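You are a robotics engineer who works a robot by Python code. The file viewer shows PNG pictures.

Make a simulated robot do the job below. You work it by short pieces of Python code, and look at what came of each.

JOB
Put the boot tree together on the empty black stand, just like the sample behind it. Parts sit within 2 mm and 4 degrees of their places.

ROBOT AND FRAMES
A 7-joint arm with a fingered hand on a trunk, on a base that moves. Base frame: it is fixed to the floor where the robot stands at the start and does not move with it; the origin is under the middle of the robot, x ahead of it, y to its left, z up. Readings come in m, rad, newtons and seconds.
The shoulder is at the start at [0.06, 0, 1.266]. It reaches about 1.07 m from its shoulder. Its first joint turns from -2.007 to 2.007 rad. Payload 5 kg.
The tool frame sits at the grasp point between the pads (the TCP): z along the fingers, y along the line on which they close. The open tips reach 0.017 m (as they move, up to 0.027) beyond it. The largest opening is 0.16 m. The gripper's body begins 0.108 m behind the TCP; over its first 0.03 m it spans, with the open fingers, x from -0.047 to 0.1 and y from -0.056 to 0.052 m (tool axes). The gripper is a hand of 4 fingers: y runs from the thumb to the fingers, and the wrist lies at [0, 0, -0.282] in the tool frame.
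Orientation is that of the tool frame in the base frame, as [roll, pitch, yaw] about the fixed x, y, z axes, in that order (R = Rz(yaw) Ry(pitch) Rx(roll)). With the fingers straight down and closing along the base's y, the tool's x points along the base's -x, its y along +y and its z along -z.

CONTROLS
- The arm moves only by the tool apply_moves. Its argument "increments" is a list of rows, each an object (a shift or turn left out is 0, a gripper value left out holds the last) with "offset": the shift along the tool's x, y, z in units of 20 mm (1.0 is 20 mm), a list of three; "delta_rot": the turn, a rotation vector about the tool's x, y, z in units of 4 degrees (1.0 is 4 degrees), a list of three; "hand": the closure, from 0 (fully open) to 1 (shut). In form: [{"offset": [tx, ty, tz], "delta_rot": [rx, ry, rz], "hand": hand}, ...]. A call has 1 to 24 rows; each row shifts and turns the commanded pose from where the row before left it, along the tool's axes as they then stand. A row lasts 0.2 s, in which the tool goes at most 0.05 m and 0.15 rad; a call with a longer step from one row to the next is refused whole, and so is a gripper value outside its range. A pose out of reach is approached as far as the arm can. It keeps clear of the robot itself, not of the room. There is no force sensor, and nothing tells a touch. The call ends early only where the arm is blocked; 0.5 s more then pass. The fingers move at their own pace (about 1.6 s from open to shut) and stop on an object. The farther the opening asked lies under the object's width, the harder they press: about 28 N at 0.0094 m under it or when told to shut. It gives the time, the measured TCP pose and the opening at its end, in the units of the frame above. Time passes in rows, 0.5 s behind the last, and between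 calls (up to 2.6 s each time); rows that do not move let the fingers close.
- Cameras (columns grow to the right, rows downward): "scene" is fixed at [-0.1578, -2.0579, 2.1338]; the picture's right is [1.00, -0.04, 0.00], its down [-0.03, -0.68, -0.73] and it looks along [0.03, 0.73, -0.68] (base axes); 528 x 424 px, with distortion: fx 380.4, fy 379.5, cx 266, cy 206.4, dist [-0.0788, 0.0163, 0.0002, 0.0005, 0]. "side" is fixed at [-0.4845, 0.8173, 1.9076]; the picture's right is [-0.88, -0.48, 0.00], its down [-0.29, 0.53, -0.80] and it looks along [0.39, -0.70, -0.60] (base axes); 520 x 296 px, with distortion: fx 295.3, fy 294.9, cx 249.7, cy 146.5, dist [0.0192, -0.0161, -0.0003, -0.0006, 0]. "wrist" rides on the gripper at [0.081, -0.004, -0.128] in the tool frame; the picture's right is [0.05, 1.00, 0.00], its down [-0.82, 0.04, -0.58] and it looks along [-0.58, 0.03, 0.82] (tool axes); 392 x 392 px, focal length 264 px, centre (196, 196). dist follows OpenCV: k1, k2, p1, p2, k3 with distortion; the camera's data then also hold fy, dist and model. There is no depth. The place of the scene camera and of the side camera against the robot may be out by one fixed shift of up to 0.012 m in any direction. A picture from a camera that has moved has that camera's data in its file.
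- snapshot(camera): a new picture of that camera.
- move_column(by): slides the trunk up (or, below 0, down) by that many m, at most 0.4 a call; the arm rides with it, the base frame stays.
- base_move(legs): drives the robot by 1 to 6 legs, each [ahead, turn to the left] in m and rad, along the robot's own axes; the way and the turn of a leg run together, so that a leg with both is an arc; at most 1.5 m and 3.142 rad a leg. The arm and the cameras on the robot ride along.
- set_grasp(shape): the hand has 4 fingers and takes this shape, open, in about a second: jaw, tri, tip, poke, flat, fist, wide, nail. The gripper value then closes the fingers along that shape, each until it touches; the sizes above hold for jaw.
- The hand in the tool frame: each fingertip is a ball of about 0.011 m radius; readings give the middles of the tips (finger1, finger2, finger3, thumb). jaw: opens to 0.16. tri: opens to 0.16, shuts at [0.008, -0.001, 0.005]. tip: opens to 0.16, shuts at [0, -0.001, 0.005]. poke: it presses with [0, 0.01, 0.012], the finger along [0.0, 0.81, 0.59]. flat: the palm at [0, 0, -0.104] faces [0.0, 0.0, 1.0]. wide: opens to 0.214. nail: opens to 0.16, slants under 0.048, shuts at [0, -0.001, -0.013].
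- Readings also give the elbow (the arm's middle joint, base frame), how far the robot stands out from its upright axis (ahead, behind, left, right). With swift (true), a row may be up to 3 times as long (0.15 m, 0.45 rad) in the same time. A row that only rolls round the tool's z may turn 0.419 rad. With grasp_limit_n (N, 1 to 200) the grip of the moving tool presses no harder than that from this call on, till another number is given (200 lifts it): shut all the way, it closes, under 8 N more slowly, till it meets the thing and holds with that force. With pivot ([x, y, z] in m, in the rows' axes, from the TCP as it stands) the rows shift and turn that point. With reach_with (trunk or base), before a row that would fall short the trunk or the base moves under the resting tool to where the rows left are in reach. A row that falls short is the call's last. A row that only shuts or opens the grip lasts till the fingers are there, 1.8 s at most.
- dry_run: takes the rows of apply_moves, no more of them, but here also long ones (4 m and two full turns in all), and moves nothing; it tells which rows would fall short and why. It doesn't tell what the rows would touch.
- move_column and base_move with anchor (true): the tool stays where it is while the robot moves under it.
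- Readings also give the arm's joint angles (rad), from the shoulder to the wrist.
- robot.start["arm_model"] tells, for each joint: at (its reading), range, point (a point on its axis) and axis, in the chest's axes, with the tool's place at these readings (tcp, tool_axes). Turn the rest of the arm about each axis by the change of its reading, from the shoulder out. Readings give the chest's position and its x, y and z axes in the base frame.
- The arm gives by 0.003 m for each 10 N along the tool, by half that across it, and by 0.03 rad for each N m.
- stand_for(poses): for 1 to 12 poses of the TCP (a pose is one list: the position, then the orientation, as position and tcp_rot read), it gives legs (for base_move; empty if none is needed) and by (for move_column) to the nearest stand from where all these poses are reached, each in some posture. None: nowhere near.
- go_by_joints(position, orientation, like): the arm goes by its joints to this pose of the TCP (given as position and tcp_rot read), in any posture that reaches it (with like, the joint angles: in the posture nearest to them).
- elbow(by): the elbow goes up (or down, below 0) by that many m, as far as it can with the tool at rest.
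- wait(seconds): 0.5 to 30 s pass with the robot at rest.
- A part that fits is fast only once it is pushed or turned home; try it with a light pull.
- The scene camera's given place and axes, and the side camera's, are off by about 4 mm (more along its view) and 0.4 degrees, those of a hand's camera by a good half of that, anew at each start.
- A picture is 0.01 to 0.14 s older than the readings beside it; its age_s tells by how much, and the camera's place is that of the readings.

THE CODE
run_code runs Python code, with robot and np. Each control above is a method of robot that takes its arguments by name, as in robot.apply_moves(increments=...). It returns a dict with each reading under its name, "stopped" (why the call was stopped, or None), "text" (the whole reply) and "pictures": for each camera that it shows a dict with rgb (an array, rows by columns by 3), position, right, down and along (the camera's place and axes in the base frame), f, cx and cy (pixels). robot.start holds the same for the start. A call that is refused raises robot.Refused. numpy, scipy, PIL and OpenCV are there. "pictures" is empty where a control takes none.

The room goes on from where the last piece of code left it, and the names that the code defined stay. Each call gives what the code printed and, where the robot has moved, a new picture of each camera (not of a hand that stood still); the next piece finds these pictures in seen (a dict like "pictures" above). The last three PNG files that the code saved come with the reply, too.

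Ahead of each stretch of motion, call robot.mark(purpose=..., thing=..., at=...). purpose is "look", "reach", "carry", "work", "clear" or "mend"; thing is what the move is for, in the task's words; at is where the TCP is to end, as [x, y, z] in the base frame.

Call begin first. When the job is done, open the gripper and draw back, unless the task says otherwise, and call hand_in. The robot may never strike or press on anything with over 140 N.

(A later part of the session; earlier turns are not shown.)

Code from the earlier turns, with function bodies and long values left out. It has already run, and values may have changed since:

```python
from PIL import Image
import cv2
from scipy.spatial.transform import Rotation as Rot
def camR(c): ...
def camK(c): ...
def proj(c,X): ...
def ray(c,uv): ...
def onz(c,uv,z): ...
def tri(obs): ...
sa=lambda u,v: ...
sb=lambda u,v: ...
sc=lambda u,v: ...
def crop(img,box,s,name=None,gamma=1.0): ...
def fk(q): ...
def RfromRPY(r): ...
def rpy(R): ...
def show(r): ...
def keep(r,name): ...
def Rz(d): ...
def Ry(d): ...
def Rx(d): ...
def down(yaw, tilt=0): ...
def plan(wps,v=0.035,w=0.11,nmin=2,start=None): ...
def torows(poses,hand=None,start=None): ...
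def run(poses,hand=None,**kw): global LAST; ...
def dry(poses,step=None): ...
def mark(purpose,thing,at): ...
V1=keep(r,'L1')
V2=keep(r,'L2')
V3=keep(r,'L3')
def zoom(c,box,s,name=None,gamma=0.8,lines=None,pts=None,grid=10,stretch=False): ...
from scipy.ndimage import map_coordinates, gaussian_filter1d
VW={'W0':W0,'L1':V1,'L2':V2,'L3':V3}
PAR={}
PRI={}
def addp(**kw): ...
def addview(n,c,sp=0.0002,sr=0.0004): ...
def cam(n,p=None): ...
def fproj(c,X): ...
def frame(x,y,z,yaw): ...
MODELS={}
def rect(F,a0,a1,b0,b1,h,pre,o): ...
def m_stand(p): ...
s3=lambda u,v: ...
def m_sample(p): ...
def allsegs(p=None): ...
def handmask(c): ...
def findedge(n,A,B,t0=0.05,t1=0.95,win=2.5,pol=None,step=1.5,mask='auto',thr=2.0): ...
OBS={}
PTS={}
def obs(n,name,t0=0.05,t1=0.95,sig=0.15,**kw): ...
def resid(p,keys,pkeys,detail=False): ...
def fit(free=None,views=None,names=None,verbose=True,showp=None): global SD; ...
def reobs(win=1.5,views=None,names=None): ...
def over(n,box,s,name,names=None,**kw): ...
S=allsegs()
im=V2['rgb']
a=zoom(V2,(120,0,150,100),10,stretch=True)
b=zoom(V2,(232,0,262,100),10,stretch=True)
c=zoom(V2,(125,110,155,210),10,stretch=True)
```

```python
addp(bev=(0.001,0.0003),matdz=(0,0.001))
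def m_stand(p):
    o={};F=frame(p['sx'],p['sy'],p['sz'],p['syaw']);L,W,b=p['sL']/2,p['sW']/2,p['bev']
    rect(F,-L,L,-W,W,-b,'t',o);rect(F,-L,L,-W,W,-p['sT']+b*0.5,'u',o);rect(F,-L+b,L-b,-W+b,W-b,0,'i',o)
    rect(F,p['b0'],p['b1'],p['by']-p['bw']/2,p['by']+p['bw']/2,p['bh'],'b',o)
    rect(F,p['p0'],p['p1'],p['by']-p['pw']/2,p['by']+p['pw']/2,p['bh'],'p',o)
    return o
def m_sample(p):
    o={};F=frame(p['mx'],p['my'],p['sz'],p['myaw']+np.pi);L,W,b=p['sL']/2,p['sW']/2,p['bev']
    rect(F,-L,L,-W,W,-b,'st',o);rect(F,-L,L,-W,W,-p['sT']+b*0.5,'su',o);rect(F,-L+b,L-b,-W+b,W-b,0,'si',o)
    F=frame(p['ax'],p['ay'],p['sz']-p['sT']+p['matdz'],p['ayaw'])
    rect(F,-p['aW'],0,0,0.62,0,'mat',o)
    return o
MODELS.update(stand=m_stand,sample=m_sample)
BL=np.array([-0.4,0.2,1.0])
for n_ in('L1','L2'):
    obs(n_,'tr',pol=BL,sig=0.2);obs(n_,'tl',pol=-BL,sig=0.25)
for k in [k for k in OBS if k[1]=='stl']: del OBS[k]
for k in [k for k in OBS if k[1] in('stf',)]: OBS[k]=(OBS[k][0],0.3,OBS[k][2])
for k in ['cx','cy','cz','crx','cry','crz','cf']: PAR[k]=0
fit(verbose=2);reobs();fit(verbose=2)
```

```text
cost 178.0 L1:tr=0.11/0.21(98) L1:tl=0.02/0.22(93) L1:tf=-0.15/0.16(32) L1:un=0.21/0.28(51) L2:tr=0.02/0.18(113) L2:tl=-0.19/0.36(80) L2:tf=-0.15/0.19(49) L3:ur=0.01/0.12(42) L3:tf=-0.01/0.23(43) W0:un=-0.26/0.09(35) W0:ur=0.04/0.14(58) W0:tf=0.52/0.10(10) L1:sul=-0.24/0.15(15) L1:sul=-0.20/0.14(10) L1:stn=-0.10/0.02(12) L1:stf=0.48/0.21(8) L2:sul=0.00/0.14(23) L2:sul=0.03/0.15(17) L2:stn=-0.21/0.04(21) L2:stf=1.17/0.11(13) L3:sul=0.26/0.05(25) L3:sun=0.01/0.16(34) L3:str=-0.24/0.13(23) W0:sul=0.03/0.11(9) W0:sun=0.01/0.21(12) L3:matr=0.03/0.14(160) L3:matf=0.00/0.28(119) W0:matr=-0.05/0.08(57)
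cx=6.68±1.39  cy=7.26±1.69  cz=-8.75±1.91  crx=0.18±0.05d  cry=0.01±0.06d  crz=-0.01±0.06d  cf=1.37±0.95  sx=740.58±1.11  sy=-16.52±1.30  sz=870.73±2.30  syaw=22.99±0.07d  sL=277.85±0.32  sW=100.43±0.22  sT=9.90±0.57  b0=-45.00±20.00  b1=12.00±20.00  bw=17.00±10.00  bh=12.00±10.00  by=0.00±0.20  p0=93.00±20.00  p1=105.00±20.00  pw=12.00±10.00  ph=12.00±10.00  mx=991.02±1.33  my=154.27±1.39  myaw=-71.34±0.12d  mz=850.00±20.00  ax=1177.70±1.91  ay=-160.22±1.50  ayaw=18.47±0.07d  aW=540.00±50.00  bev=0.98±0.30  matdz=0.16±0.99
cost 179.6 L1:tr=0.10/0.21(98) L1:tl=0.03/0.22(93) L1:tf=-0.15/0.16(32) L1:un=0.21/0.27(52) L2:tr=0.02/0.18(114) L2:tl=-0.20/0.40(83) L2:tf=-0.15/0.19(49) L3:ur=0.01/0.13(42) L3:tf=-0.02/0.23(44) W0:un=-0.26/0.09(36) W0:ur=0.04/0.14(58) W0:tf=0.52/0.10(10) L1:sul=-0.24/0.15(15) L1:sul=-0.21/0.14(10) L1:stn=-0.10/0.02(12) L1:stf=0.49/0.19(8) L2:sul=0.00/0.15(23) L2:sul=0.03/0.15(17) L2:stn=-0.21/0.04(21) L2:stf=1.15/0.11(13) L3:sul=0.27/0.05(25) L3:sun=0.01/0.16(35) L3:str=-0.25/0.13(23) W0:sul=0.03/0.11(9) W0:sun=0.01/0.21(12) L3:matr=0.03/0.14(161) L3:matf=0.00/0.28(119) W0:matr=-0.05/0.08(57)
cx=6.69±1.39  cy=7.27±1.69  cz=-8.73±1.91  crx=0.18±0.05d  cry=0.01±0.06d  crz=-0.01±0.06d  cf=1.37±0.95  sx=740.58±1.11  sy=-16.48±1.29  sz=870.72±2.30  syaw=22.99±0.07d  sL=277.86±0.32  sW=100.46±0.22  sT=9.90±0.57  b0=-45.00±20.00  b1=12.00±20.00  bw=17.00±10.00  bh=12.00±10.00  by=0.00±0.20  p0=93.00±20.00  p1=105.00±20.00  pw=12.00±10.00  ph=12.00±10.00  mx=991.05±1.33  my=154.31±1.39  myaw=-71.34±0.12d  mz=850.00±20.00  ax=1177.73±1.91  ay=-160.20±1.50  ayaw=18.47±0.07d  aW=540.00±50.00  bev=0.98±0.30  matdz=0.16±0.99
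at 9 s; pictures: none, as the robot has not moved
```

```python
def setvp(sp,sr):
    for n in VW:
        for a in 'xyz': PRI[f'{n}_t{a}']=(0,sp);PRI[f'{n}_r{a}']=(0,sr)
for sp,sr in [(0.0005,0.001),(0.001,0.002)]:
    setvp(sp,sr);fit(verbose=2)
    for n in VW:
        c=VW[n];print(n,[round(PAR[f'{n}_t{a}']*1000,2) for a in 'xyz'],[round(PAR[f'{n}_r{a}']*1000,2) for a in 'xyz'],'tcp in cam',np.round(camR(c)@(c['tcp']-c['position'])*1000,1),np.round(Rot.from_matrix(camR(c)@c['R']@(camR(V1)@V1['R']).T).as_rotvec()*1000,1))
```

```text
cost 136.2 L1:tr=0.12/0.20(98) L1:tl=-0.14/0.21(93) L1:tf=-0.17/0.16(32) L1:un=0.14/0.27(52) L2:tr=0.01/0.17(114) L2:tl=-0.05/0.39(83) L2:tf=-0.05/0.19(49) L3:ur=0.00/0.13(42) L3:tf=-0.03/0.22(44) W0:un=-0.18/0.09(36) W0:ur=0.02/0.14(58) W0:tf=0.41/0.10(10) L1:sul=-0.16/0.15(15) L1:sul=-0.09/0.14(10) L1:stn=-0.12/0.02(12) L1:stf=0.58/0.18(8) L2:sul=-0.02/0.15(23) L2:sul=-0.01/0.15(17) L2:stn=-0.13/0.03(21) L2:stf=0.67/0.09(13) L3:sul=0.23/0.05(25) L3:sun=0.01/0.15(35) L3:str=-0.19/0.12(23) W0:sul=-0.04/0.11(9) W0:sun=0.01/0.21(12) L3:matr=0.02/0.15(161) L3:matf=0.00/0.22(119) W0:matr=-0.01/0.08(57)
cx=6.04±1.74  cy=4.26±2.02  cz=-5.36±2.35  crx=0.13±0.07d  cry=0.05±0.09d  crz=0.06±0.10d  cf=1.11±0.96  sx=740.44±1.76  sy=-16.99±1.77  sz=867.02±2.64  syaw=22.95±0.12d  sL=278.10±0.54  sW=100.19±0.29  sT=10.01±0.62  b0=-45.00±20.00  b1=12.00±20.00  bw=17.00±10.00  bh=12.00±10.00  by=0.00±0.20  p0=93.00±20.00  p1=105.00±20.00  pw=12.00±10.00  ph=12.00±10.00  mx=991.01±2.08  my=153.94±2.01  myaw=-71.42±0.16d  mz=850.00±20.00  ax=1177.34±2.73  ay=-160.61±2.27  ayaw=18.41±0.12d  aW=540.00±50.00  bev=0.99±0.30  matdz=0.03±0.99
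W0 [np.float64(0.29), np.float64(0.39), np.float64(0.63)] [np.float64(0.84), np.float64(-0.27), np.float64(0.11)] tcp in cam [ -1.5  -7.7 150.9] [ 0.3 -2.   2.3]
L1 [np.float64(0.35), np.float64(-0.58), np.float64(-1.66)] [np.float64(-0.7), np.float64(0.18), np.float64(-0.08)] tcp in cam [  0.1  -8.  149.9] [0. 0. 0.]
L2 [np.float64(-0.43), np.float64(0.55), np.float64(1.11)] [np.float64(-0.06), np.float64(-0.51), np.float64(-0.98)] tcp in cam [ -0.1  -7.3 151.1] [ 1.1  0.6 -0.9]
L3 [np.float64(0.03), np.float64(-0.19), np.float64(-0.22)] [np.float64(0.01), np.float64(0.63), np.float64(0.99)] tcp in cam [ -0.3  -8.  149.1] [-0.1 -0.4  2.4]
cost 103.2 L1:tr=0.14/0.20(98) L1:tl=-0.20/0.20(93) L1:tf=-0.18/0.16(32) L1:un=0.09/0.27(52) L2:tr=-0.03/0.18(114) L2:tl=0.04/0.39(83) L2:tf=0.01/0.19(49) L3:ur=0.00/0.13(42) L3:tf=-0.04/0.20(44) W0:un=-0.09/0.08(36) W0:ur=0.00/0.14(58) W0:tf=0.29/0.10(10) L1:sul=-0.07/0.15(15) L1:sul=-0.02/0.14(10) L1:stn=-0.13/0.02(12) L1:stf=0.66/0.17(8) L2:sul=-0.04/0.15(23) L2:sul=-0.03/0.15(17) L2:stn=-0.08/0.02(21) L2:stf=0.40/0.08(13) L3:sul=0.17/0.05(25) L3:sun=0.00/0.14(35) L3:str=-0.12/0.11(23) W0:sul=-0.11/0.11(9) W0:sun=0.01/0.20(12) L3:matr=0.01/0.15(161) L3:matf=0.00/0.16(119) W0:matr=0.01/0.08(57)
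cx=3.68±2.09  cy=2.00±2.24  cz=-2.56±2.65  crx=0.05±0.10d  cry=0.09±0.13d  crz=0.10±0.15d  cf=0.91±0.97  sx=741.47±2.32  sy=-18.77±2.20  sz=863.88±2.93  syaw=22.94±0.17d  sL=278.74±0.89  sW=100.17±0.39  sT=10.18±0.69  b0=-45.00±20.00  b1=12.00±20.00  bw=17.00±10.00  bh=12.00±10.00  by=0.00±0.20  p0=93.00±20.00  p1=105.00±20.00  pw=12.00±10.00  ph=12.00±10.00  mx=992.65±2.82  my=152.66±2.59  myaw=-71.47±0.22d  mz=850.00±20.00  ax=1179.01±3.59  ay=-162.60±2.92  ayaw=18.32±0.17d  aW=540.00±50.00  bev=0.99±0.30  matdz=-0.02±1.00
W0 [np.float64(0.62), np.float64(0.71), np.float64(1.44)] [np.float64(1.29), np.float64(-0.34), np.float64(0.33)] tcp in cam [ -1.5  -7.7 150.9] [ 0.3 -2.   2.3]
L1 [np.float64(0.64), np.float64(-1.35), np.float64(-2.86)] [np.float64(-1.25), np.float64(-0.11), np.float64(-0.88)] tcp in cam [  0.1  -8.  149.9] [0. 0. 0.]
L2 [np.float64(-0.37), np.float64(0.87), np.float64(1.37)] [np.float64(0.22), np.float64(-0.6), np.float64(-1.4)] tcp in cam [ -0.1  -7.3 151.1] [ 1.1  0.6 -0.9]
L3 [np.float64(-0.3), np.float64(0.08), np.float64(-0.23)] [np.float64(-0.12), np.float64(1.29), np.float64(2.24)] tcp in cam [ -0.3  -8.  149.1] [-0.1 -0.4  2.4]
at 9 s; pictures: none, as the robot has not moved
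```

```python
s=robot.snapshot(camera='wrist');print(s['text'])
c=s['pictures']['wrist']
for cc in (V3,seen['wrist'],c): print(cc['position'],cc['along'],cc['right'],cc['age_s'])
g=lambda x:cv2.cvtColor(x,cv2.COLOR_RGB2GRAY).astype(np.float32)[20:240,100:300]
print(cv2.phaseCorrelate(g(V3['rgb']),g(c['rgb'])),np.abs(V3['rgb'].astype(int)-c['rgb']).mean())
print(cv2.phaseCorrelate(g(seen['wrist']['rgb']),g(c['rgb'])),np.abs(seen['wrist']['rgb'].astype(int)-c['rgb']).mean())
addp(mL=(0.278,0.01),mW=(0.1,0.01))
def m_sample(p):
    o={};F=frame(p['mx'],p['my'],p['sz'],p['myaw']+np.pi);L,W,b=p['mL']/2,p['mW']/2,p['bev']
    rect(F,-L,L,-W,W,-b,'st',o);rect(F,-L,L,-W,W,-p['sT']+b*0.5,'su',o);rect(F,-L+b,L-b,-W+b,W-b,0,'si',o)
    F=frame(p['ax'],p['ay'],p['sz']-p['sT']+p['matdz'],p['ayaw'])
    rect(F,-p['aW'],0,0,0.62,0,'mat',o)
    return o
MODELS.update(sample=m_sample)
setvp(0.0005,0.001);fit(verbose=2)
for n in VW: print(n,np.round([PAR[f'{n}_t{a}']*1000 for a in 'xyz'],2),np.round([PAR[f'{n}_r{a}']*1000 for a in 'xyz'],2))
```

```text
taken
[ 0.8511 -0.1515  1.1231] [ 0.5895  0.1904 -0.785 ] [-0.3113  0.9504 -0.0033] 0.046
[ 0.8511 -0.1515  1.1231] [ 0.5895  0.1904 -0.785 ] [-0.3113  0.9504 -0.0033] 0.046
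[ 0.8511 -0.1515  1.1231] [ 0.5895  0.1904 -0.785 ] [-0.3113  0.9504 -0.0033] 0.046
((-0.00966170792428045, 0.49757020076134495), 0.9957677217271593) 2.905813983756768
((-0.008996794699683619, 0.49381055098747595), 0.9992553249782986) 6.954626110648341
cost 95.1 L1:tr=0.04/0.21(98) L1:tl=0.04/0.22(93) L1:tf=-0.11/0.17(32) L1:un=0.08/0.26(52) L2:tr=0.01/0.18(114) L2:tl=-0.00/0.40(83) L2:tf=-0.07/0.19(49) L3:ur=-0.04/0.14(42) L3:tf=0.04/0.20(44) W0:un=-0.19/0.08(36) W0:ur=0.06/0.15(58) W0:tf=0.33/0.10(10) L1:sul=-0.04/0.15(15) L1:sul=0.00/0.14(10) L1:stn=0.07/0.05(12) L1:stf=-0.16/0.16(8) L2:sul=0.06/0.15(23) L2:sul=0.01/0.15(17) L2:stn=-0.02/0.04(21) L2:stf=0.10/0.07(13) L3:sul=-0.05/0.05(25) L3:sun=-0.01/0.12(35) L3:str=-0.00/0.13(23) W0:sul=0.10/0.11(9) W0:sun=0.00/0.19(12) L3:matr=0.03/0.13(161) L3:matf=0.00/0.17(119) W0:matr=-0.07/0.08(57)
cx=5.80±1.75  cy=4.21±2.02  cz=-2.56±2.39  crx=0.27±0.08d  cry=0.16±0.09d  crz=0.15±0.11d  cf=0.33±0.97  sx=741.54±1.77  sy=-15.56±1.80  sz=864.19±2.68  syaw=22.97±0.12d  sL=277.05±0.62  sW=100.67±0.30  sT=11.65±0.71  b0=-45.00±20.00  b1=12.00±20.00  bw=17.00±10.00  bh=12.00±10.00  by=0.00±0.20  p0=93.00±20.00  p1=105.00±20.00  pw=12.00±10.00  ph=12.00±10.00  mx=992.18±2.12  my=156.15±2.11  myaw=-71.64±0.17d  mz=850.00±20.00  ax=1179.29±2.77  ay=-160.46±2.28  ayaw=18.37±0.12d  aW=540.00±50.00  bev=0.97±0.30  matdz=0.24±0.99  mL=280.34±0.92  mW=98.05±0.67
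W0 [0.21 0.45 0.47] [ 1.01 -0.56 -0.13]
L1 [ 0.38 -0.25 -1.28] [-0.51  0.34  0.17]
L2 [-0.19  0.5   0.36] [-0.26  0.09 -0.5 ]
L3 [-0.17 -0.53  0.38] [-0.05  0.24  0.57]
at 9 s; pictures: none, as the robot has not moved
```

```python
addp(eb=(0,0.0003))   # px/1000, toward the dark side
POL={}
def polarity(k):
    e=OBS[k][0];n,name=k[:2];A,B=allsegs()[name];c=cam(n)
    l=np.cross(c['Rm']@(A-c['position']),c['Rm']@(B-c['position']));nr=l[:2]/np.hypot(*l[:2])
    g=VW[n]['rgb'].astype(float).mean(2)
    a=map_coordinates(g,((e+nr*1.0)-0.5)[:,::-1].T,order=1,mode='nearest').mean();b=map_coordinates(g,((e-nr*1.0)-0.5)[:,::-1].T,order=1,mode='nearest').mean()
    return np.clip((a-b)/(a+b)*3,-1,1)
def resid(p,keys,pkeys,detail=False):
    S=allsegs(p);C={};R=[];D={}
    for k in keys:
        e,sig,_=OBS[k];n,name=k[:2]
        if n not in C: C[n]=cam(n,p)
        if k not in POL: POL[k]=polarity(k)
        A,B=S[name]
        c=C[n];Ya=c['Rm']@(A-c['position']);Yb=c['Rm']@(B-c['position']);l=np.cross(Ya,Yb)
        d=((e-[c['cx'],c['cy']])@l[:2]+l[2]*c['f'])/np.hypot(l[0],l[1])+POL[k]*p['eb']*1000
        if detail: D[k]=d;continue
        # mean and slope only
        x=np.linspace(-1,1,len(d));w=np.sqrt(min(1.5,0.5+len(d)/30))/sig
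        R.append(np.array([d.mean()*w,(d@x)/(x@x)*w*0.6]))
    for k in pkeys:
        uv,sig=PTS[k];n,name=k
        if n not in C: C[n]=cam(n,p)
        d=fproj(C[n],S[name])[0]-uv;R.append(d/sig);D[k]=d
    return D if detail else np.concatenate(R)
fit(verbose=2)
for n in VW: print(n,np.round([PAR[f'{n}_t{a}']*1000 for a in 'xyz'],2),np.round([PAR[f'{n}_r{a}']*1000 for a in 'xyz'],2))
a=zoom(V1,(160,120,192,170),16);b=zoom(V1,(158,180,190,230),16);c=zoom(V3,(360,25,392,75),16)
Image.fromarray(np.hstack([a,b,c])).save('a.png')
zoom(V2,(115,225,195,295),14,'b.png',gamma=0.6)
zoom(V3,(255,160,335,250),12,'c.png',gamma=0.6)
```

```text
cost 30.7 L1:tr=0.02/0.20(98) L1:tl=0.17/0.23(93) L1:tf=-0.10/0.16(32) L1:un=0.07/0.26(52) L2:tr=0.05/0.17(114) L2:tl=-0.09/0.41(83) L2:tf=-0.01/0.19(49) L3:ur=-0.03/0.13(42) L3:tf=0.02/0.21(44) W0:un=-0.14/0.08(36) W0:ur=0.02/0.15(58) W0:tf=0.15/0.10(10) L1:sul=0.01/0.15(15) L1:sul=0.07/0.14(10) L1:stn=0.15/0.05(12) L1:stf=-0.34/0.17(8) L2:sul=-0.02/0.15(23) L2:sul=-0.02/0.15(17) L2:stn=-0.05/0.04(21) L2:stf=0.20/0.09(13) L3:sul=-0.02/0.05(25) L3:sun=-0.04/0.12(35) L3:str=-0.00/0.14(23) W0:sul=0.12/0.11(9) W0:sun=0.06/0.19(12) L3:matr=0.01/0.14(161) L3:matf=0.00/0.18(119) W0:matr=0.00/0.10(57)
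cx=4.41±1.82  cy=3.90±2.05  cz=-0.88±2.45  crx=0.30±0.09d  cry=0.15±0.10d  crz=0.13±0.11d  cf=0.33±0.98  sx=742.61±1.83  sy=-16.54±1.85  sz=861.47±2.80  syaw=22.99±0.13d  sL=277.32±0.66  sW=100.66±0.34  sT=10.09±0.93  b0=-45.00±20.00  b1=12.00±20.00  bw=17.00±10.00  bh=12.00±10.00  by=0.00±0.20  p0=93.00±20.00  p1=105.00±20.00  pw=12.00±10.00  ph=12.00±10.00  mx=993.57±2.21  my=155.42±2.18  myaw=-71.58±0.18d  mz=850.00±20.00  ax=1181.26±2.90  ay=-161.68±2.33  ayaw=18.45±0.13d  aW=540.00±50.00  bev=0.99±0.30  matdz=0.01±1.00  mL=279.98±1.00  mW=98.27±0.75  eb=-0.42±0.13
W0 [0.06 0.33 0.42] [ 0.49 -0.52  0.25]
L1 [ 0.43 -0.23 -0.81] [0.03 0.3  0.3 ]
L2 [-0.09  0.24  0.38] [-0.36  0.1  -0.46]
L3 [-0.22 -0.18 -0.01] [0.05 0.22 0.  ]
at 9 s; pictures: a.png, b.png, c.png
```

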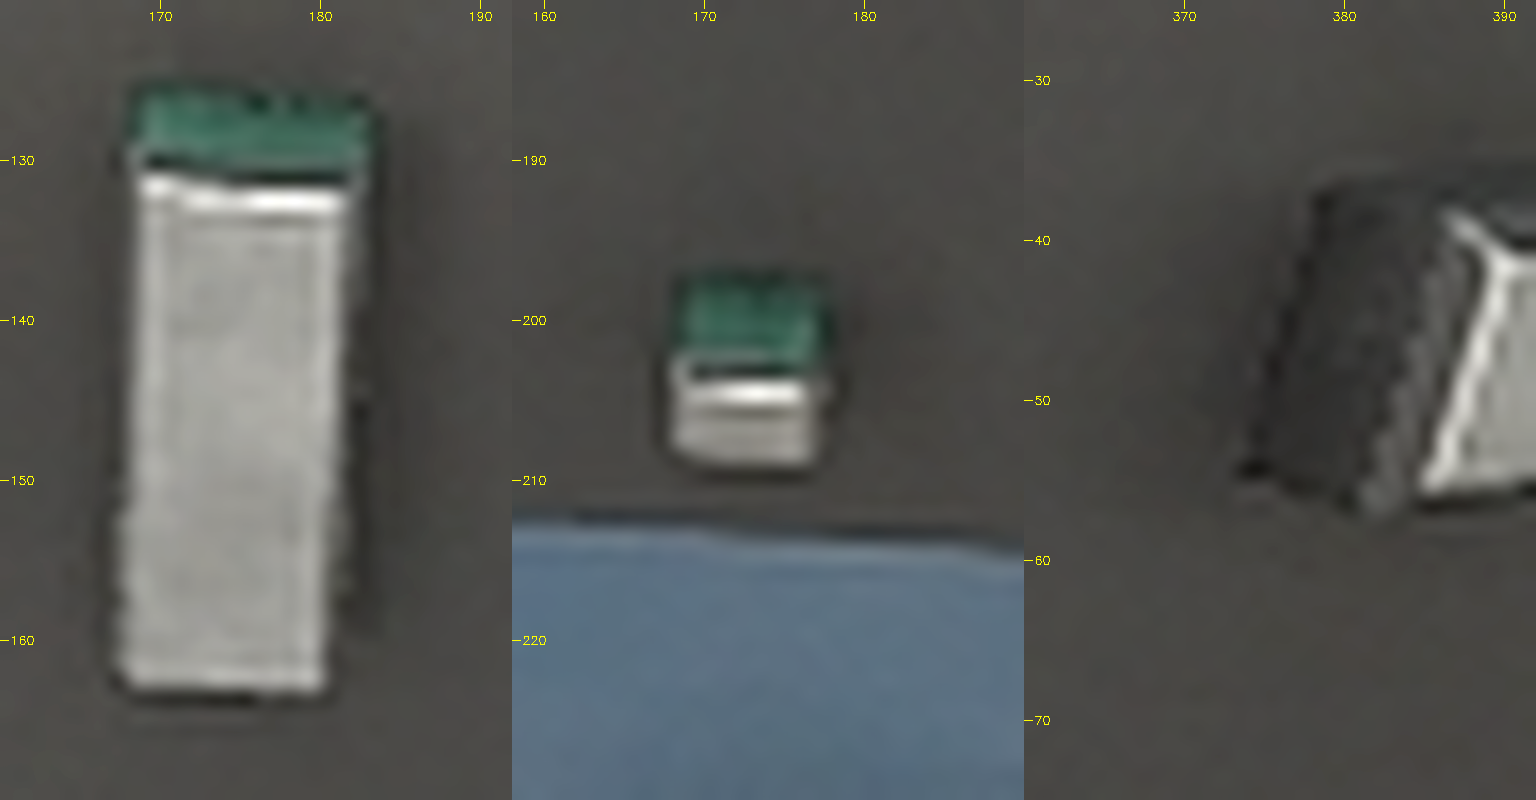

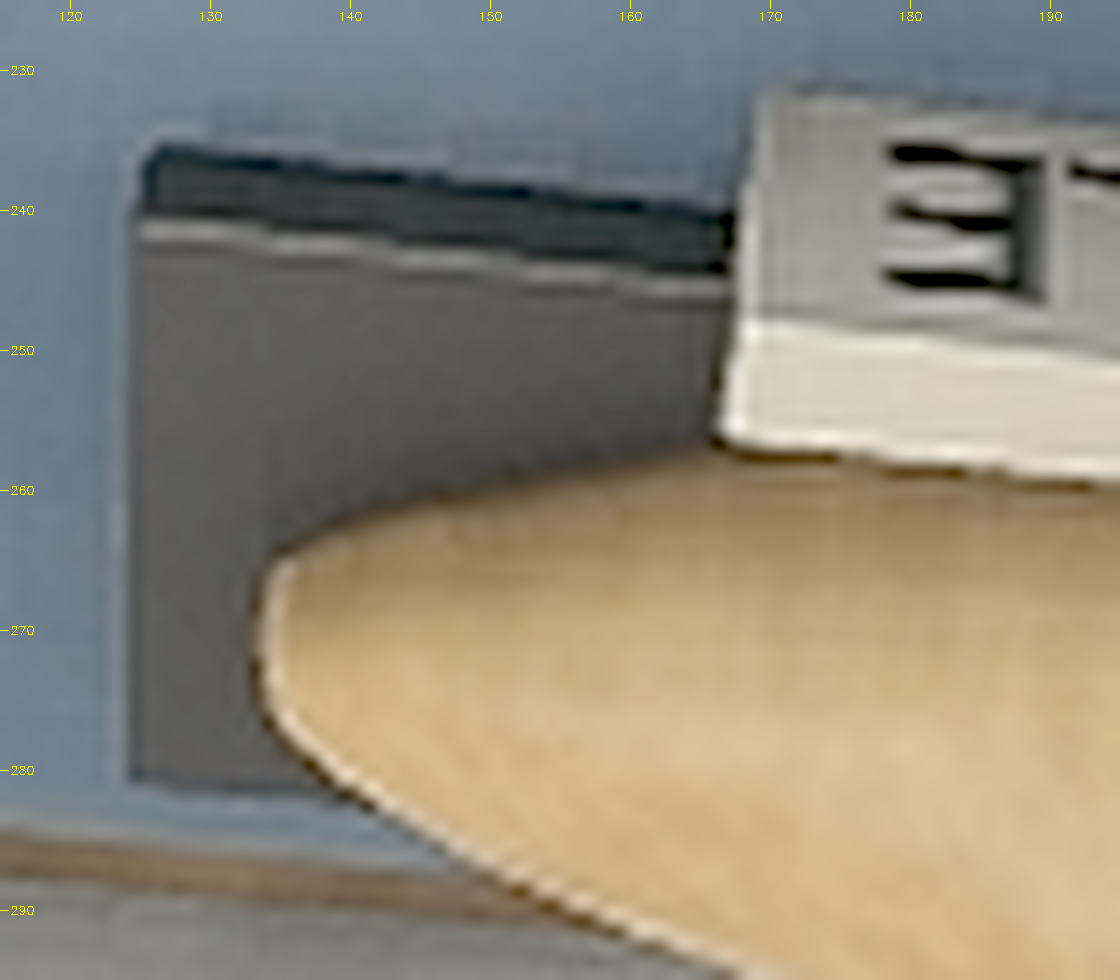

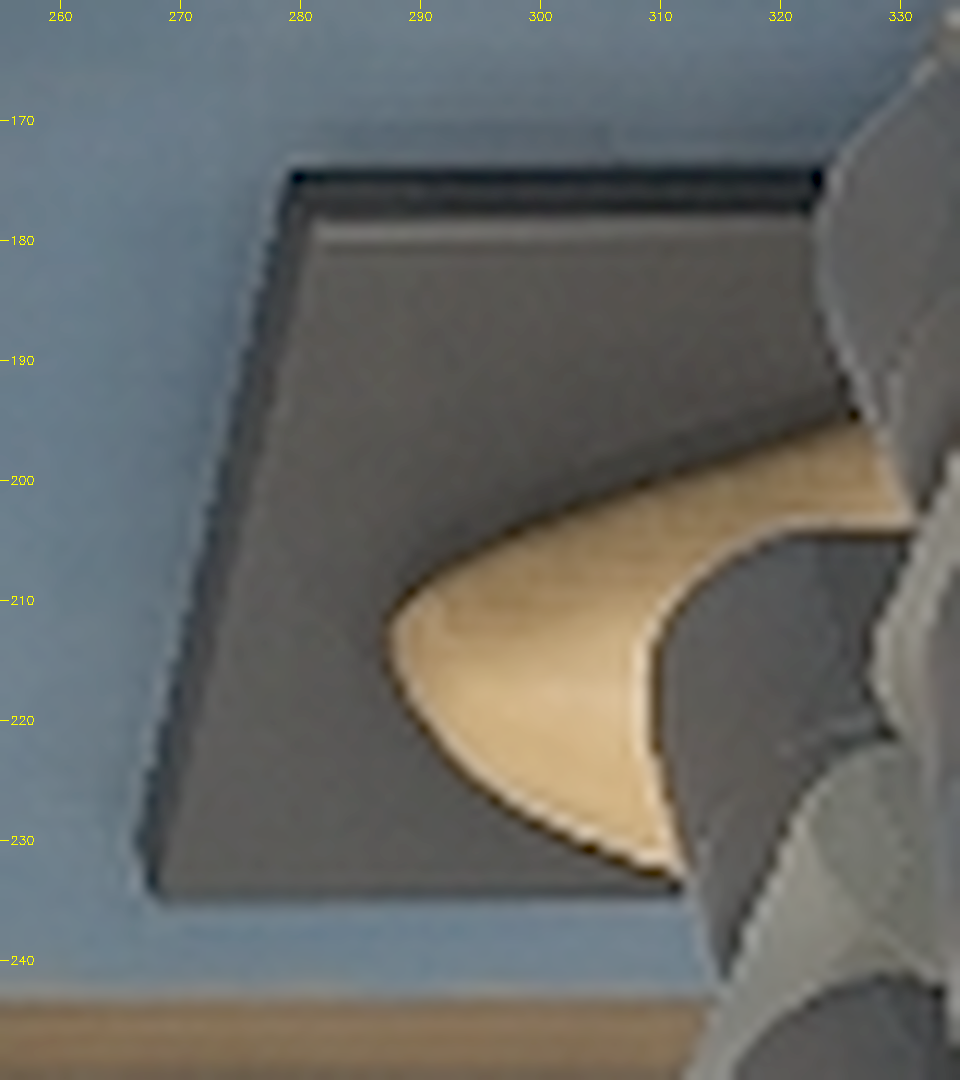

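```python
PRI['bev']=(0.0015,0.001)
addp(tc=(0.0015,0.001),tch=(0.003,0.001))
def plate(F,p,pre,o):
    L,W,b=p['sL']/2,p['sW']/2,p['bev']
    rect(F,-L,L,-W,W,-b,pre+'t',o);rect(F,-L,L,-W,W,-p['sT']+b,pre+'u',o);rect(F,-L+b,L-b,-W+b,W-b,0,pre+'i',o);rect(F,-L+b,L-b,-W+b,W-b,-p['sT'],pre+'v',o)
def m_stand(p):
    o={};F=frame(p['sx'],p['sy'],p['sz'],p['syaw']);plate(F,p,'',o);c=p['tc']
    rect(F,p['b0'],p['b1'],p['by']-p['bw']/2,p['by']+p['bw']/2,p['bh'],'b',o)
    rect(F,p['p0'],p['p1'],p['by']-p['pw']/2,p['by']+p['pw']/2,p['ph'],'p',o)
    rect(F,p['b0']-c,p['b1']+c,p['by']-p['bw']/2-c,p['by']+p['bw']/2+c,0,'B',o)
    rect(F,p['p0']-c,p['p1']+c,p['by']-p['pw']/2-c,p['by']+p['pw']/2+c,0,'P',o)
    return o
addp(wf=(0.055,0.02),wb=(0.082,0.02),kf=(0.0,0.05),kb=(0.0,0.05),ww=(0.030,0.002),fH=(0.07,0.02))
def m_sample(p):
    o={};F=frame(p['mx'],p['my'],p['sz'],p['myaw']+np.pi);plate(F,p,'s',o)
    o['swf']=(F(p['wf'],p['ww'],0),F(p['wf']-p['kf']*0.19,p['ww'],0.19))
    o['swb']=(F(p['wb'],p['ww'],0),F(p['wb']+p['kb']*0.19,p['ww'],0.19))
    o['sj']=(F(p['wf']-0.02,p['ww']-0.0015,p['fH']),F(p['wf'],p['ww'],p['fH']))
    F=frame(p['ax'],p['ay'],p['sz']-p['sT']+p['matdz'],p['ayaw'])
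    rect(F,-p['aW'],0,0,0.62,0,'mat',o)
    return o
MODELS.update(stand=m_stand,sample=m_sample)
def rename(n,a,b):
    for k in [k for k in OBS if k[0]==n and k[1]==a]: OBS[(n,b,k[2])]=OBS.pop(k)
rename('L1','sul','svl');rename('L2','sul','svl');rename('W0','sul','svl');rename('L3','str','sir');rename('W0','tf','if');rename('L1','tf','if')
for k in ('mL','mW','mz'): PAR.pop(k);PRI.pop(k)
fit(verbose=2)
c2=cam('L2');c1=cam('L1');c3=cam('L3')
def tolocal(X,x,y,z,yaw): return Rz(-np.degrees(yaw))@(np.array(X)-[x,y,z])
ST=lambda X:tolocal(X,PAR['sx'],PAR['sy'],PAR['sz'],PAR['syaw'])
for k,o in {'blk far':[(c1,(174.0,163.0)),(c2,(188.3,76.5))],'blk near':[(c1,(175.3,131.4)),(c2,(193.2,2.2))],'pin far r':[(c1,(168.2,208.8)),(c2,(175.4,173.2)),(c3,(385,55.6))],'pin near r':[(c1,(168.5,203.5)),(c2,(175.8,163.6)),(c3,(388.5,40.2))]}.items():
    X,e=tri(o);print(k,ST(X),e)
SM=lambda X:tolocal(X,PAR['mx'],PAR['my'],PAR['sz'],PAR['myaw']+np.pi)
def onplane(c,uv,P0,N):
    v=ray(c,uv);return c['position']+v*((P0-c['position'])@N)/(v@N)
Fm=frame(PAR['mx'],PAR['my'],PAR['sz'],PAR['myaw']+np.pi);Nm=Fm(0,1,0)-Fm(0,0,0)
for uv in [(250.8,270),(257.2,307.5),(265,345),(269.7,270),(290,353)]: print(uv,SM(onplane(c2,uv,Fm(0,0.03,0),Nm)))
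zm=PAR['sz']-PAR['sT']
for uv in [(156,92.9),(205,94),(178.3,93.3),(187,93.6)]: print(uv,onz(c3,uv,zm))
for uv in [(147,119.7),(213,122)]: print(uv,onz(c3,uv,zm+0.07))
```

```text
cost 51.7 L1:tr=0.07/0.20(98) L1:tl=0.09/0.23(93) L1:un=0.12/0.27(52) L2:tr=0.07/0.16(114) L2:tl=-0.17/0.40(83) L2:tf=0.05/0.19(49) L3:ur=0.01/0.13(42) L3:tf=-0.06/0.23(44) W0:un=-0.11/0.09(36) W0:ur=-0.04/0.14(58) L1:stn=0.05/0.02(12) L1:stf=0.14/0.19(8) L2:stn=-0.15/0.02(21) L2:stf=0.71/0.11(13) L3:sul=0.20/0.05(25) L3:sun=-0.03/0.14(35) W0:sun=0.09/0.21(12) L3:matr=-0.01/0.20(161) L3:matf=0.00/0.21(119) W0:matr=0.09/0.13(57) L1:svl=-0.05/0.15(15) L1:svl=0.06/0.14(10) L2:svl=-0.14/0.15(23) L2:svl=-0.06/0.15(17) W0:svl=0.06/0.11(9) L3:sir=-0.13/0.13(23) W0:if=0.09/0.10(10) L1:if=-0.16/0.16(32)
cx=4.80±1.84  cy=3.90±2.05  cz=-2.51±2.43  crx=0.24±0.08d  cry=0.04±0.10d  crz=0.06±0.11d  cf=0.76±0.97  sx=741.84±1.83  sy=-17.52±1.82  sz=862.70±2.83  syaw=22.95±0.13d  sL=278.67±0.59  sW=100.52±0.35  sT=8.82±1.41  b0=-45.00±20.00  b1=12.00±20.00  bw=17.00±10.00  bh=12.00±10.00  by=0.00±0.20  p0=93.00±20.00  p1=105.00±20.00  pw=12.00±10.00  ph=12.00±10.00  mx=992.77±2.20  my=153.93±2.06  myaw=-71.40±0.17d  ax=1180.37±2.89  ay=-161.74±2.33  ayaw=18.50±0.13d  aW=540.00±50.00  bev=1.42±0.77  matdz=-0.15±1.00  eb=-0.53±0.12  tc=1.50±1.00  tch=3.00±1.00  wf=55.00±20.00  wb=82.00±20.00  kf=0.00±50.00  kb=0.00±50.00  ww=30.00±2.00  fH=70.00±20.00
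blk far [ 0.0087 -0.0002  0.0146] [array([0.1, 0. ]), array([-0.2, -0. ])]
blk near [-0.0431 -0.0001  0.0124] [array([0., 0.]), array([-0.1, -0. ])]
pin far r [ 0.1073 -0.0073  0.0171] [array([ 0.2, -0. ]), array([-0.4,  0. ]), array([ 0.1, -0. ])]
pin near r [ 0.0964 -0.0072  0.015 ] [array([0.1, 0.1]), array([-0.2, -0.1]), array([-0.1,  0. ])]
(250.8, 270) [0.0504 0.03   0.0137]
(257.2, 307.5) [0.0492 0.03   0.073 ]
(265, 345) [0.05   0.03   0.1197]
(269.7, 270) [0.0807 0.03   0.01  ]
(290, 353) [0.0791 0.03   0.1265]
(156, 92.9) [ 0.942  -0.1597  0.8539]
(205, 94) [ 0.9276 -0.1124  0.8539]
(178.3, 93.3) [ 0.9353 -0.1382  0.8539]
(187, 93.6) [ 0.9329 -0.1298  0.8539]
(147, 119.7) [ 0.9413 -0.1585  0.9239]
(213, 122) [ 0.9267 -0.1078  0.9239]
at 9 s; pictures: none, as the robot has not moved
```

```python
addp(mdz=(0,0.002))
PAR.update(wf=0.05,wb=0.08,fH=0.072,b0=-0.0432,b1=0.0085,bw=0.0175,bh=0.014,p0=0.0965,p1=0.108,pw=0.0125,ph=0.015)
addp(fx=(0.934,.02),fy=(-0.134,.02),fyaw=(np.radians(196.5),.1),fdz=(0,0.0005),nw=(0.009,.003),tw=(0.017,.003),lip=(0.004,.003),td=(0.009,.003),
     g0=(0.015,.01),g1=(0.029,.01),gw=(0.013,.005),gh=(0.014,.005))
def m_sample(p):
    o={};F=frame(p['mx'],p['my'],p['sz']+p['mdz'],p['myaw']+np.pi);plate(F,p,'s',o)
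    o['swf']=(F(p['wf'],p['ww'],0),F(p['wf']-p['kf']*0.19,p['ww'],0.19))
    o['swb']=(F(p['wb'],p['ww'],0),F(p['wb']+p['kb']*0.19,p['ww'],0.19))
    F=frame(p['ax'],p['ay'],p['sz']-p['sT']+p['matdz'],p['ayaw'])
    rect(F,-p['aW'],0,0,0.62,0,'mat',o)
    return o
def footsegs(F,p,pre):
    o={};H=p['fH'];n=p['nw']/2;t=p['tw']/2
    for s,nm in((1,'L'),(-1,'R')):
        o[pre+'bot'+nm]=(F(0,s*0.007,0),F(0,s*0.021,0))
        o[pre+'top'+nm]=(F(0,s*0.007,H),F(0,s*0.025,H))
        o[pre+'neck'+nm]=(F(0,s*n,0),F(0,s*n,H))
        o[pre+'neckin'+nm]=(F(-p['lip'],s*n,0),F(-p['lip'],s*n,H))
        o[pre+'tside'+nm]=(F(-p['lip'],s*t,H),F(-p['td'],s*t,H))
        o[pre+'lip'+nm]=(F(-p['lip'],s*n,H),F(-p['lip'],s*t,H))
    o[pre+'tback']=(F(-p['td'],-t,H),F(-p['td'],t,H))
    o[pre+'tbot']=(F(-p['td'],-n,0),F(-p['td'],n,0))
    rect(F,-p['g1'],-p['g0'],-p['gw']/2,p['gw']/2,H+p['gh'],pre+'g',o)
    return o
def m_foot(p): return footsegs(frame(p['fx'],p['fy'],p['sz']-p['sT']+p['fdz'],p['fyaw']),p,'F')
MODELS.update(sample=m_sample,foot=m_foot)
obs('L2','swf',0.12,0.6,win=3);obs('L2','swb',0.1,0.62,win=3);obs('L1','swf',0.1,0.85,win=3);obs('L1','swb',0.1,0.85,win=3)
for n_ in('L1','L2'):
    for s_ in ('br','bl','bf','pr','pl','pf'): obs(n_,s_,0.15,0.85,sig=0.25,win=2)
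obs('L3','pf',0.05,0.4,sig=0.3,win=2)
fit(verbose=2,free=[k for k in PAR if k not in('fx','fy','fyaw','fdz','nw','tw','lip','td','g0','g1','gw','gh','fH','tc','tch','aW')])
over('L3',(135,85,230,195),10,'a.png',names=['F'],stretch=True);over('L2',(140,0,240,190),6,'b.png');over('L1',(30,180,130,270),10,'c.png',names=['F']);
```

```text
cost 85.0 L1:tr=0.03/0.20(98) L1:tl=-0.03/0.21(93) L1:un=0.15/0.27(52) L2:tr=0.11/0.16(114) L2:tl=-0.15/0.39(83) L2:tf=0.04/0.20(49) L3:ur=-0.02/0.13(42) L3:tf=-0.06/0.24(44) W0:un=-0.16/0.09(36) W0:ur=-0.01/0.14(58) L1:stn=0.03/0.02(12) L1:stf=0.22/0.19(8) L2:stn=-0.11/0.03(21) L2:stf=0.68/0.10(13) L3:sul=0.19/0.05(25) L3:sun=-0.05/0.14(35) W0:sun=0.06/0.21(12) L3:matr=0.00/0.19(161) L3:matf=0.00/0.24(119) W0:matr=0.05/0.11(57) L1:svl=-0.12/0.15(15) L1:svl=0.05/0.14(10) L2:svl=-0.08/0.15(23) L2:svl=-0.07/0.15(17) W0:svl=0.07/0.11(9) L3:sir=-0.15/0.13(23) W0:if=0.21/0.10(10) L1:if=-0.17/0.16(32) L2:swf=0.07/0.32(42) L2:swb=-0.05/0.31(45) L1:swf=-0.11/0.29(46) L1:swb=0.06/0.35(45) L1:br=0.50/0.25(14) L1:bl=-0.33/0.16(14) L1:bf=0.01/0.16(5) L1:pr=0.70/0.06(3) L1:pl=-0.08/0.30(3) L1:pf=0.13/0.06(3) L2:br=-0.21/0.11(34) L2:bl=0.09/0.06(34) L2:bf=-0.00/0.08(9) L2:pr=-0.25/0.08(4) L2:pl=0.21/0.14(4) L2:pf=-0.15/0.14(5) L3:pf=0.10/0.13(2)
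cx=5.38±1.83  cy=3.46±2.05  cz=-3.51±2.41  crx=0.14±0.10d  cry=0.01±0.10d  crz=0.06±0.11d  cf=0.86±0.97  sx=741.39±1.81  sy=-17.36±1.82  sz=864.38±2.80  syaw=22.89±0.12d  sL=278.66±0.59  sW=100.48±0.34  sT=10.51±1.51  b0=-45.00±20.00  b1=8.33±0.57  bw=17.35±0.29  bh=14.50±1.55  by=-0.05±0.12  p0=93.00±20.00  p1=107.73±0.53  pw=14.20±0.49  ph=15.73±1.30  mx=991.99±2.17  my=153.73±2.05  myaw=-71.40±0.17d  ax=1180.69±2.99  ay=-161.51±2.31  ayaw=18.44±0.13d  bev=1.86±0.79  matdz=-0.08±1.00  eb=-0.32±0.11  wf=51.82±0.73  wb=80.96±0.91  kf=10.36±4.51  kb=-14.88±4.61  ww=28.62±1.57  mdz=0.59±0.56
at 9 s; pictures: a.png, b.png, c.png
```

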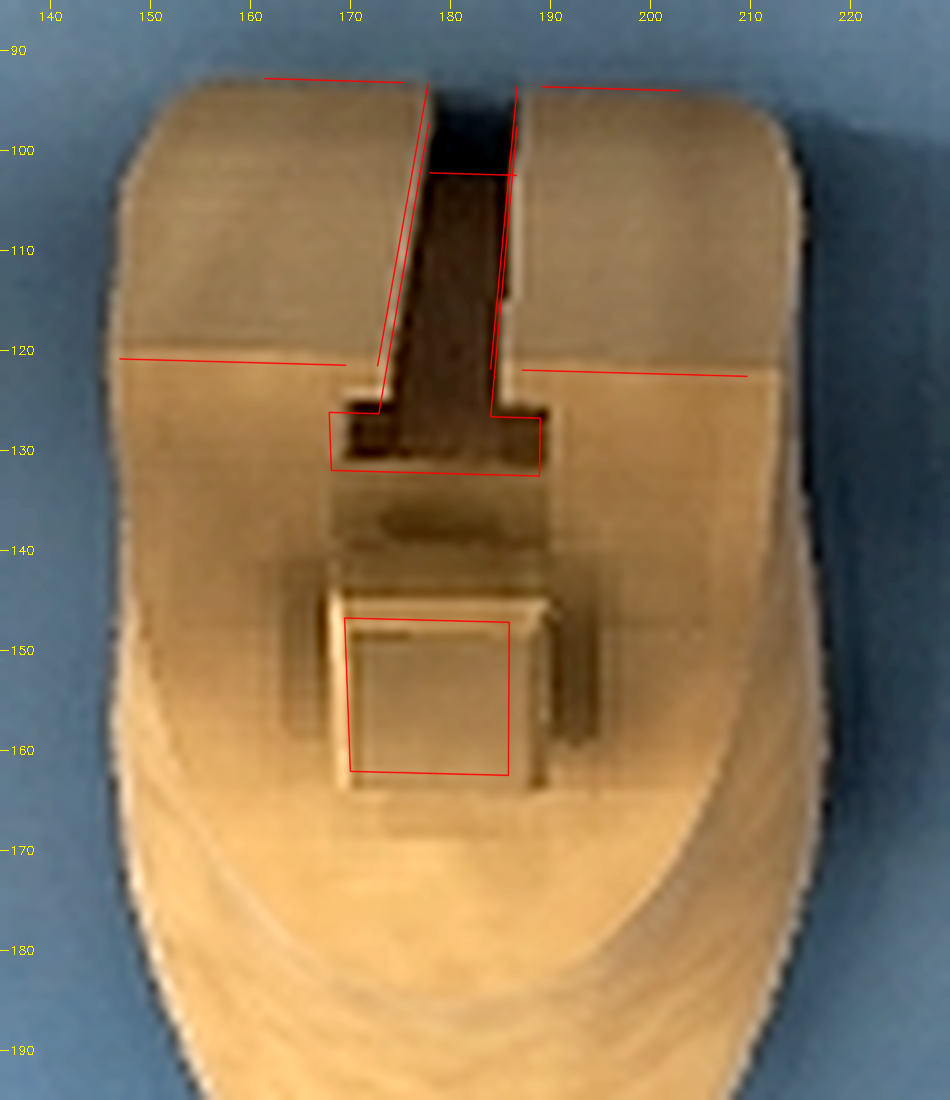

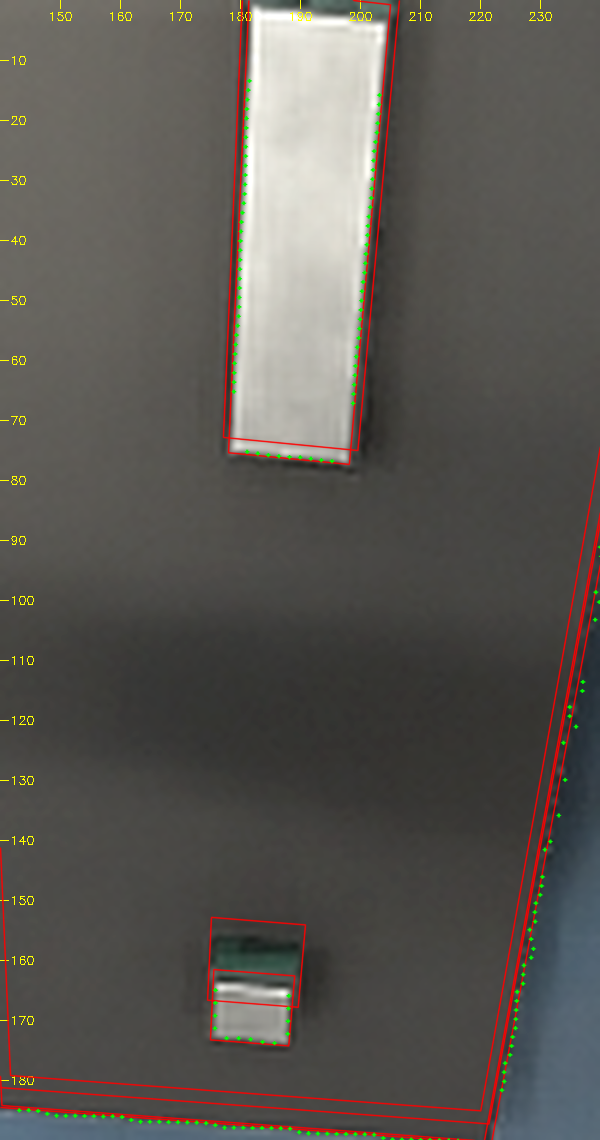

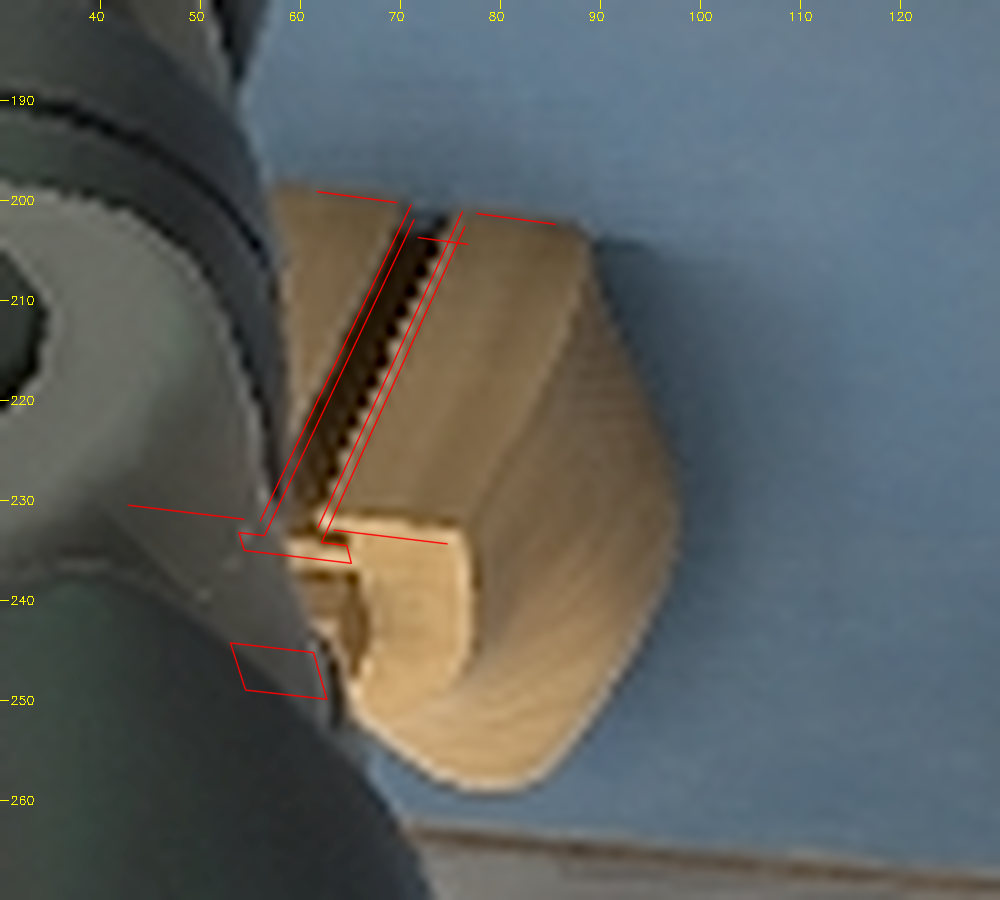

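```python
PRI['kf']=(0,0.002);PRI['kb']=(0,0.002);PAR['kf']=PAR['kb']=0;PRI['ww']=(0.0265,0.001);addp(ww2=(0.029,0.004))
def m_sample(p):
    o={};F=frame(p['mx'],p['my'],p['sz']+p['mdz'],p['myaw']+np.pi);plate(F,p,'s',o)
    o['swf']=(F(p['wf'],p['ww'],0),F(p['wf']-p['kf']*0.19,p['ww2'],0.19))
    o['swb']=(F(p['wb'],p['ww'],0),F(p['wb']+p['kb']*0.19,p['ww2'],0.19))
    F=frame(p['ax'],p['ay'],p['sz']-p['sT']+p['matdz'],p['ayaw'])
    rect(F,-p['aW'],0,0,0.62,0,'mat',o)
    return o
MODELS.update(sample=m_sample)
for k in [k for k in OBS if k[0]=='L1' and k[1] in('br','bl','pr','pl')]: del OBS[k]
PAR.update(fH=0.0695,fy=-0.1333,gw=0.0135,g0=0.016,g1=0.030)
for s_ in ('FbotL','FbotR','FtopL','FtopR'): obs('L3',s_,0.05,0.9,sig=0.2,win=2)
for s_ in ('FneckinL','FneckinR'): obs('L3',s_,0.2,0.9,sig=0.25,win=2)
for s_ in ('Ftback','FtsideL','FtsideR','FlipL','FlipR'): obs('L3',s_,0.15,0.85,sig=0.3,win=2,step=0.8)
obs('L1','FbotR',0.1,0.9,sig=0.25,win=2);obs('L1','FbotL',0.1,0.9,sig=0.25,win=2);obs('L1','FtopR',0.15,0.9,sig=0.25,win=2.5);obs('L1','FneckR',0.15,0.9,sig=0.3,win=2)
FREE=lambda ex=():[k for k in PAR if k not in ex]
fit(verbose=2)
over('L3',(135,85,230,195),10,'a.png',names=['F'],stretch=True)
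FT=lambda X:tolocal(X,PAR['fx'],PAR['fy'],PAR['sz']-PAR['sT'],PAR['fyaw'])
c3=cam('L3');zm=PAR['sz']-PAR['sT']
for uv in [(146.3,119.7),(213.2,122),(148.5,146),(211,146),(156,170),(203,170),(178,185.5)]: print('top',uv,FT(onz(c3,uv,zm+PAR['fH'])))
for uv in [(146.6,105),(215.3,105),(146.3,158),(217.6,158),(150,180),(214,180),(160,203),(203,203),(182,227)]: print('outline',uv,FT(onz(c3,uv,zm+0.02)))
for uv in [(170.3,148.2),(187.5,148.7),(170.3,163.5),(187.7,164),(168.3,144.5),(189.5,145)]: print('peg',uv,FT(onz(c3,uv,zm+PAR['fH']+0.014)))
```

```text
cost 89.6 L1:tr=0.06/0.20(98) L1:tl=-0.06/0.20(93) L1:un=0.15/0.28(52) L2:tr=0.10/0.17(114) L2:tl=-0.15/0.39(83) L2:tf=0.06/0.19(49) L3:ur=-0.01/0.13(42) L3:tf=-0.09/0.22(44) W0:un=-0.17/0.09(36) W0:ur=-0.00/0.14(58) L1:stn=0.18/0.02(12) L1:stf=0.33/0.18(8) L2:stn=-0.12/0.03(21) L2:stf=0.63/0.09(13) L3:sul=0.20/0.05(25) L3:sun=-0.09/0.13(35) W0:sun=0.06/0.20(12) L3:matr=0.01/0.16(161) L3:matf=0.00/0.22(119) W0:matr=0.02/0.09(57) L1:svl=-0.03/0.15(15) L1:svl=0.03/0.14(10) L2:svl=-0.13/0.15(23) L2:svl=-0.03/0.15(17) W0:svl=0.14/0.11(9) L3:sir=-0.17/0.12(23) W0:if=0.20/0.10(10) L1:if=-0.13/0.16(32) L2:swf=0.06/0.28(42) L2:swb=-0.10/0.29(45) L1:swf=-0.09/0.27(46) L1:swb=0.14/0.31(45) L1:bf=0.01/0.16(5) L1:pf=0.15/0.06(3) L2:br=-0.02/0.12(34) L2:bl=-0.02/0.05(34) L2:bf=-0.00/0.08(9) L2:pr=0.09/0.08(4) L2:pl=0.09/0.13(4) L2:pf=-0.13/0.14(5) L3:pf=0.07/0.13(2) L3:FbotL=0.01/0.12(7) L3:FbotR=-0.02/0.11(7) L3:FtopL=-0.00/0.16(12) L3:FtopR=0.13/0.24(12) L3:FneckinL=0.33/0.07(13) L3:FneckinR=0.08/0.27(13) L3:Ftback=0.00/0.10(16) L3:FtsideL=-0.62/0.12(5) L3:FtsideR=-0.60/0.01(5) L3:FlipL=-0.02/0.03(4) L3:FlipR=0.10/0.12(4) L1:FbotR=-0.07/0.09(4) L1:FbotL=0.08/0.12(4) L1:FtopR=-0.25/0.15(5) L1:FneckR=0.67/0.12(16)
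cx=4.74±1.80  cy=3.97±2.04  cz=-2.97±2.39  crx=0.10±0.09d  cry=0.11±0.09d  crz=0.01±0.10d  cf=0.98±0.96  sx=742.32±1.79  sy=-17.06±1.81  sz=864.37±2.72  syaw=23.00±0.12d  sL=278.43±0.58  sW=100.36±0.34  sT=11.04±1.19  b0=-45.00±20.00  b1=8.39±0.56  bw=17.13±0.29  bh=14.50±1.50  by=-0.02±0.13  p0=93.00±20.00  p1=107.50±0.53  pw=13.72±0.52  ph=16.00±1.21  mx=993.04±2.13  my=154.45±2.03  myaw=-71.36±0.17d  ax=1182.80±2.82  ay=-161.13±2.30  ayaw=18.46±0.13d  aW=540.00±50.00  bev=1.86±0.67  matdz=-0.03±1.00  eb=-0.34±0.10  tc=1.50±1.00  tch=3.00±1.00  wf=52.64±0.50  wb=81.72±0.63  kf=-0.01±1.87  kb=-0.46±1.90  ww=27.30±0.92  fH=69.72±0.54  mdz=0.81±0.50  fx=935.21±2.01  fy=-133.38±1.98  fyaw=196.12±0.37d  fdz=-0.19±0.46  nw=8.08±0.36  tw=16.00±0.46  lip=4.13±0.29  td=8.70±0.29  g0=15.00±10.00  g1=29.00±10.00  gw=13.00±5.00  gh=14.00±5.00  ww2=20.95±1.82
top (146.3, 119.7) [-0.      0.0265  0.0697]
top (213.2, 122) [ 0.     -0.0275  0.0697]
top (148.5, 146) [-0.0235  0.0264  0.0697]
top (211, 146) [-0.0215 -0.0272  0.0697]
top (156, 170) [-0.0477  0.0214  0.0697]
top (203, 170) [-0.0461 -0.0216  0.0697]
top (178, 185.5) [-0.0645  0.0014  0.0697]
outline (146.6, 105) [-0.0058  0.034   0.02  ]
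outline (215.3, 105) [-0.0034 -0.0323  0.02  ]
outline (146.3, 158) [-0.0645  0.0389  0.02  ]
outline (217.6, 158) [-0.0617 -0.0396  0.02  ]
outline (150, 180) [-0.0939  0.0369  0.02  ]
outline (214, 180) [-0.0912 -0.0379  0.02  ]
outline (160, 203) [-0.1286  0.0269  0.02  ]
outline (203, 203) [-0.1266 -0.0269  0.02  ]
outline (182, 227) [-0.1697 -0.0008  0.02  ]
peg (170.3, 148.2) [-0.0174  0.0065  0.0837]
peg (187.5, 148.7) [-0.0174 -0.0073  0.0837]
peg (170.3, 163.5) [-0.0317  0.0069  0.0837]
peg (187.7, 164) [-0.0317 -0.0077  0.0837]
peg (168.3, 144.5) [-0.0142  0.008   0.0837]
peg (189.5, 145) [-0.014  -0.0089  0.0837]
at 9 s; pictures: a.png
```

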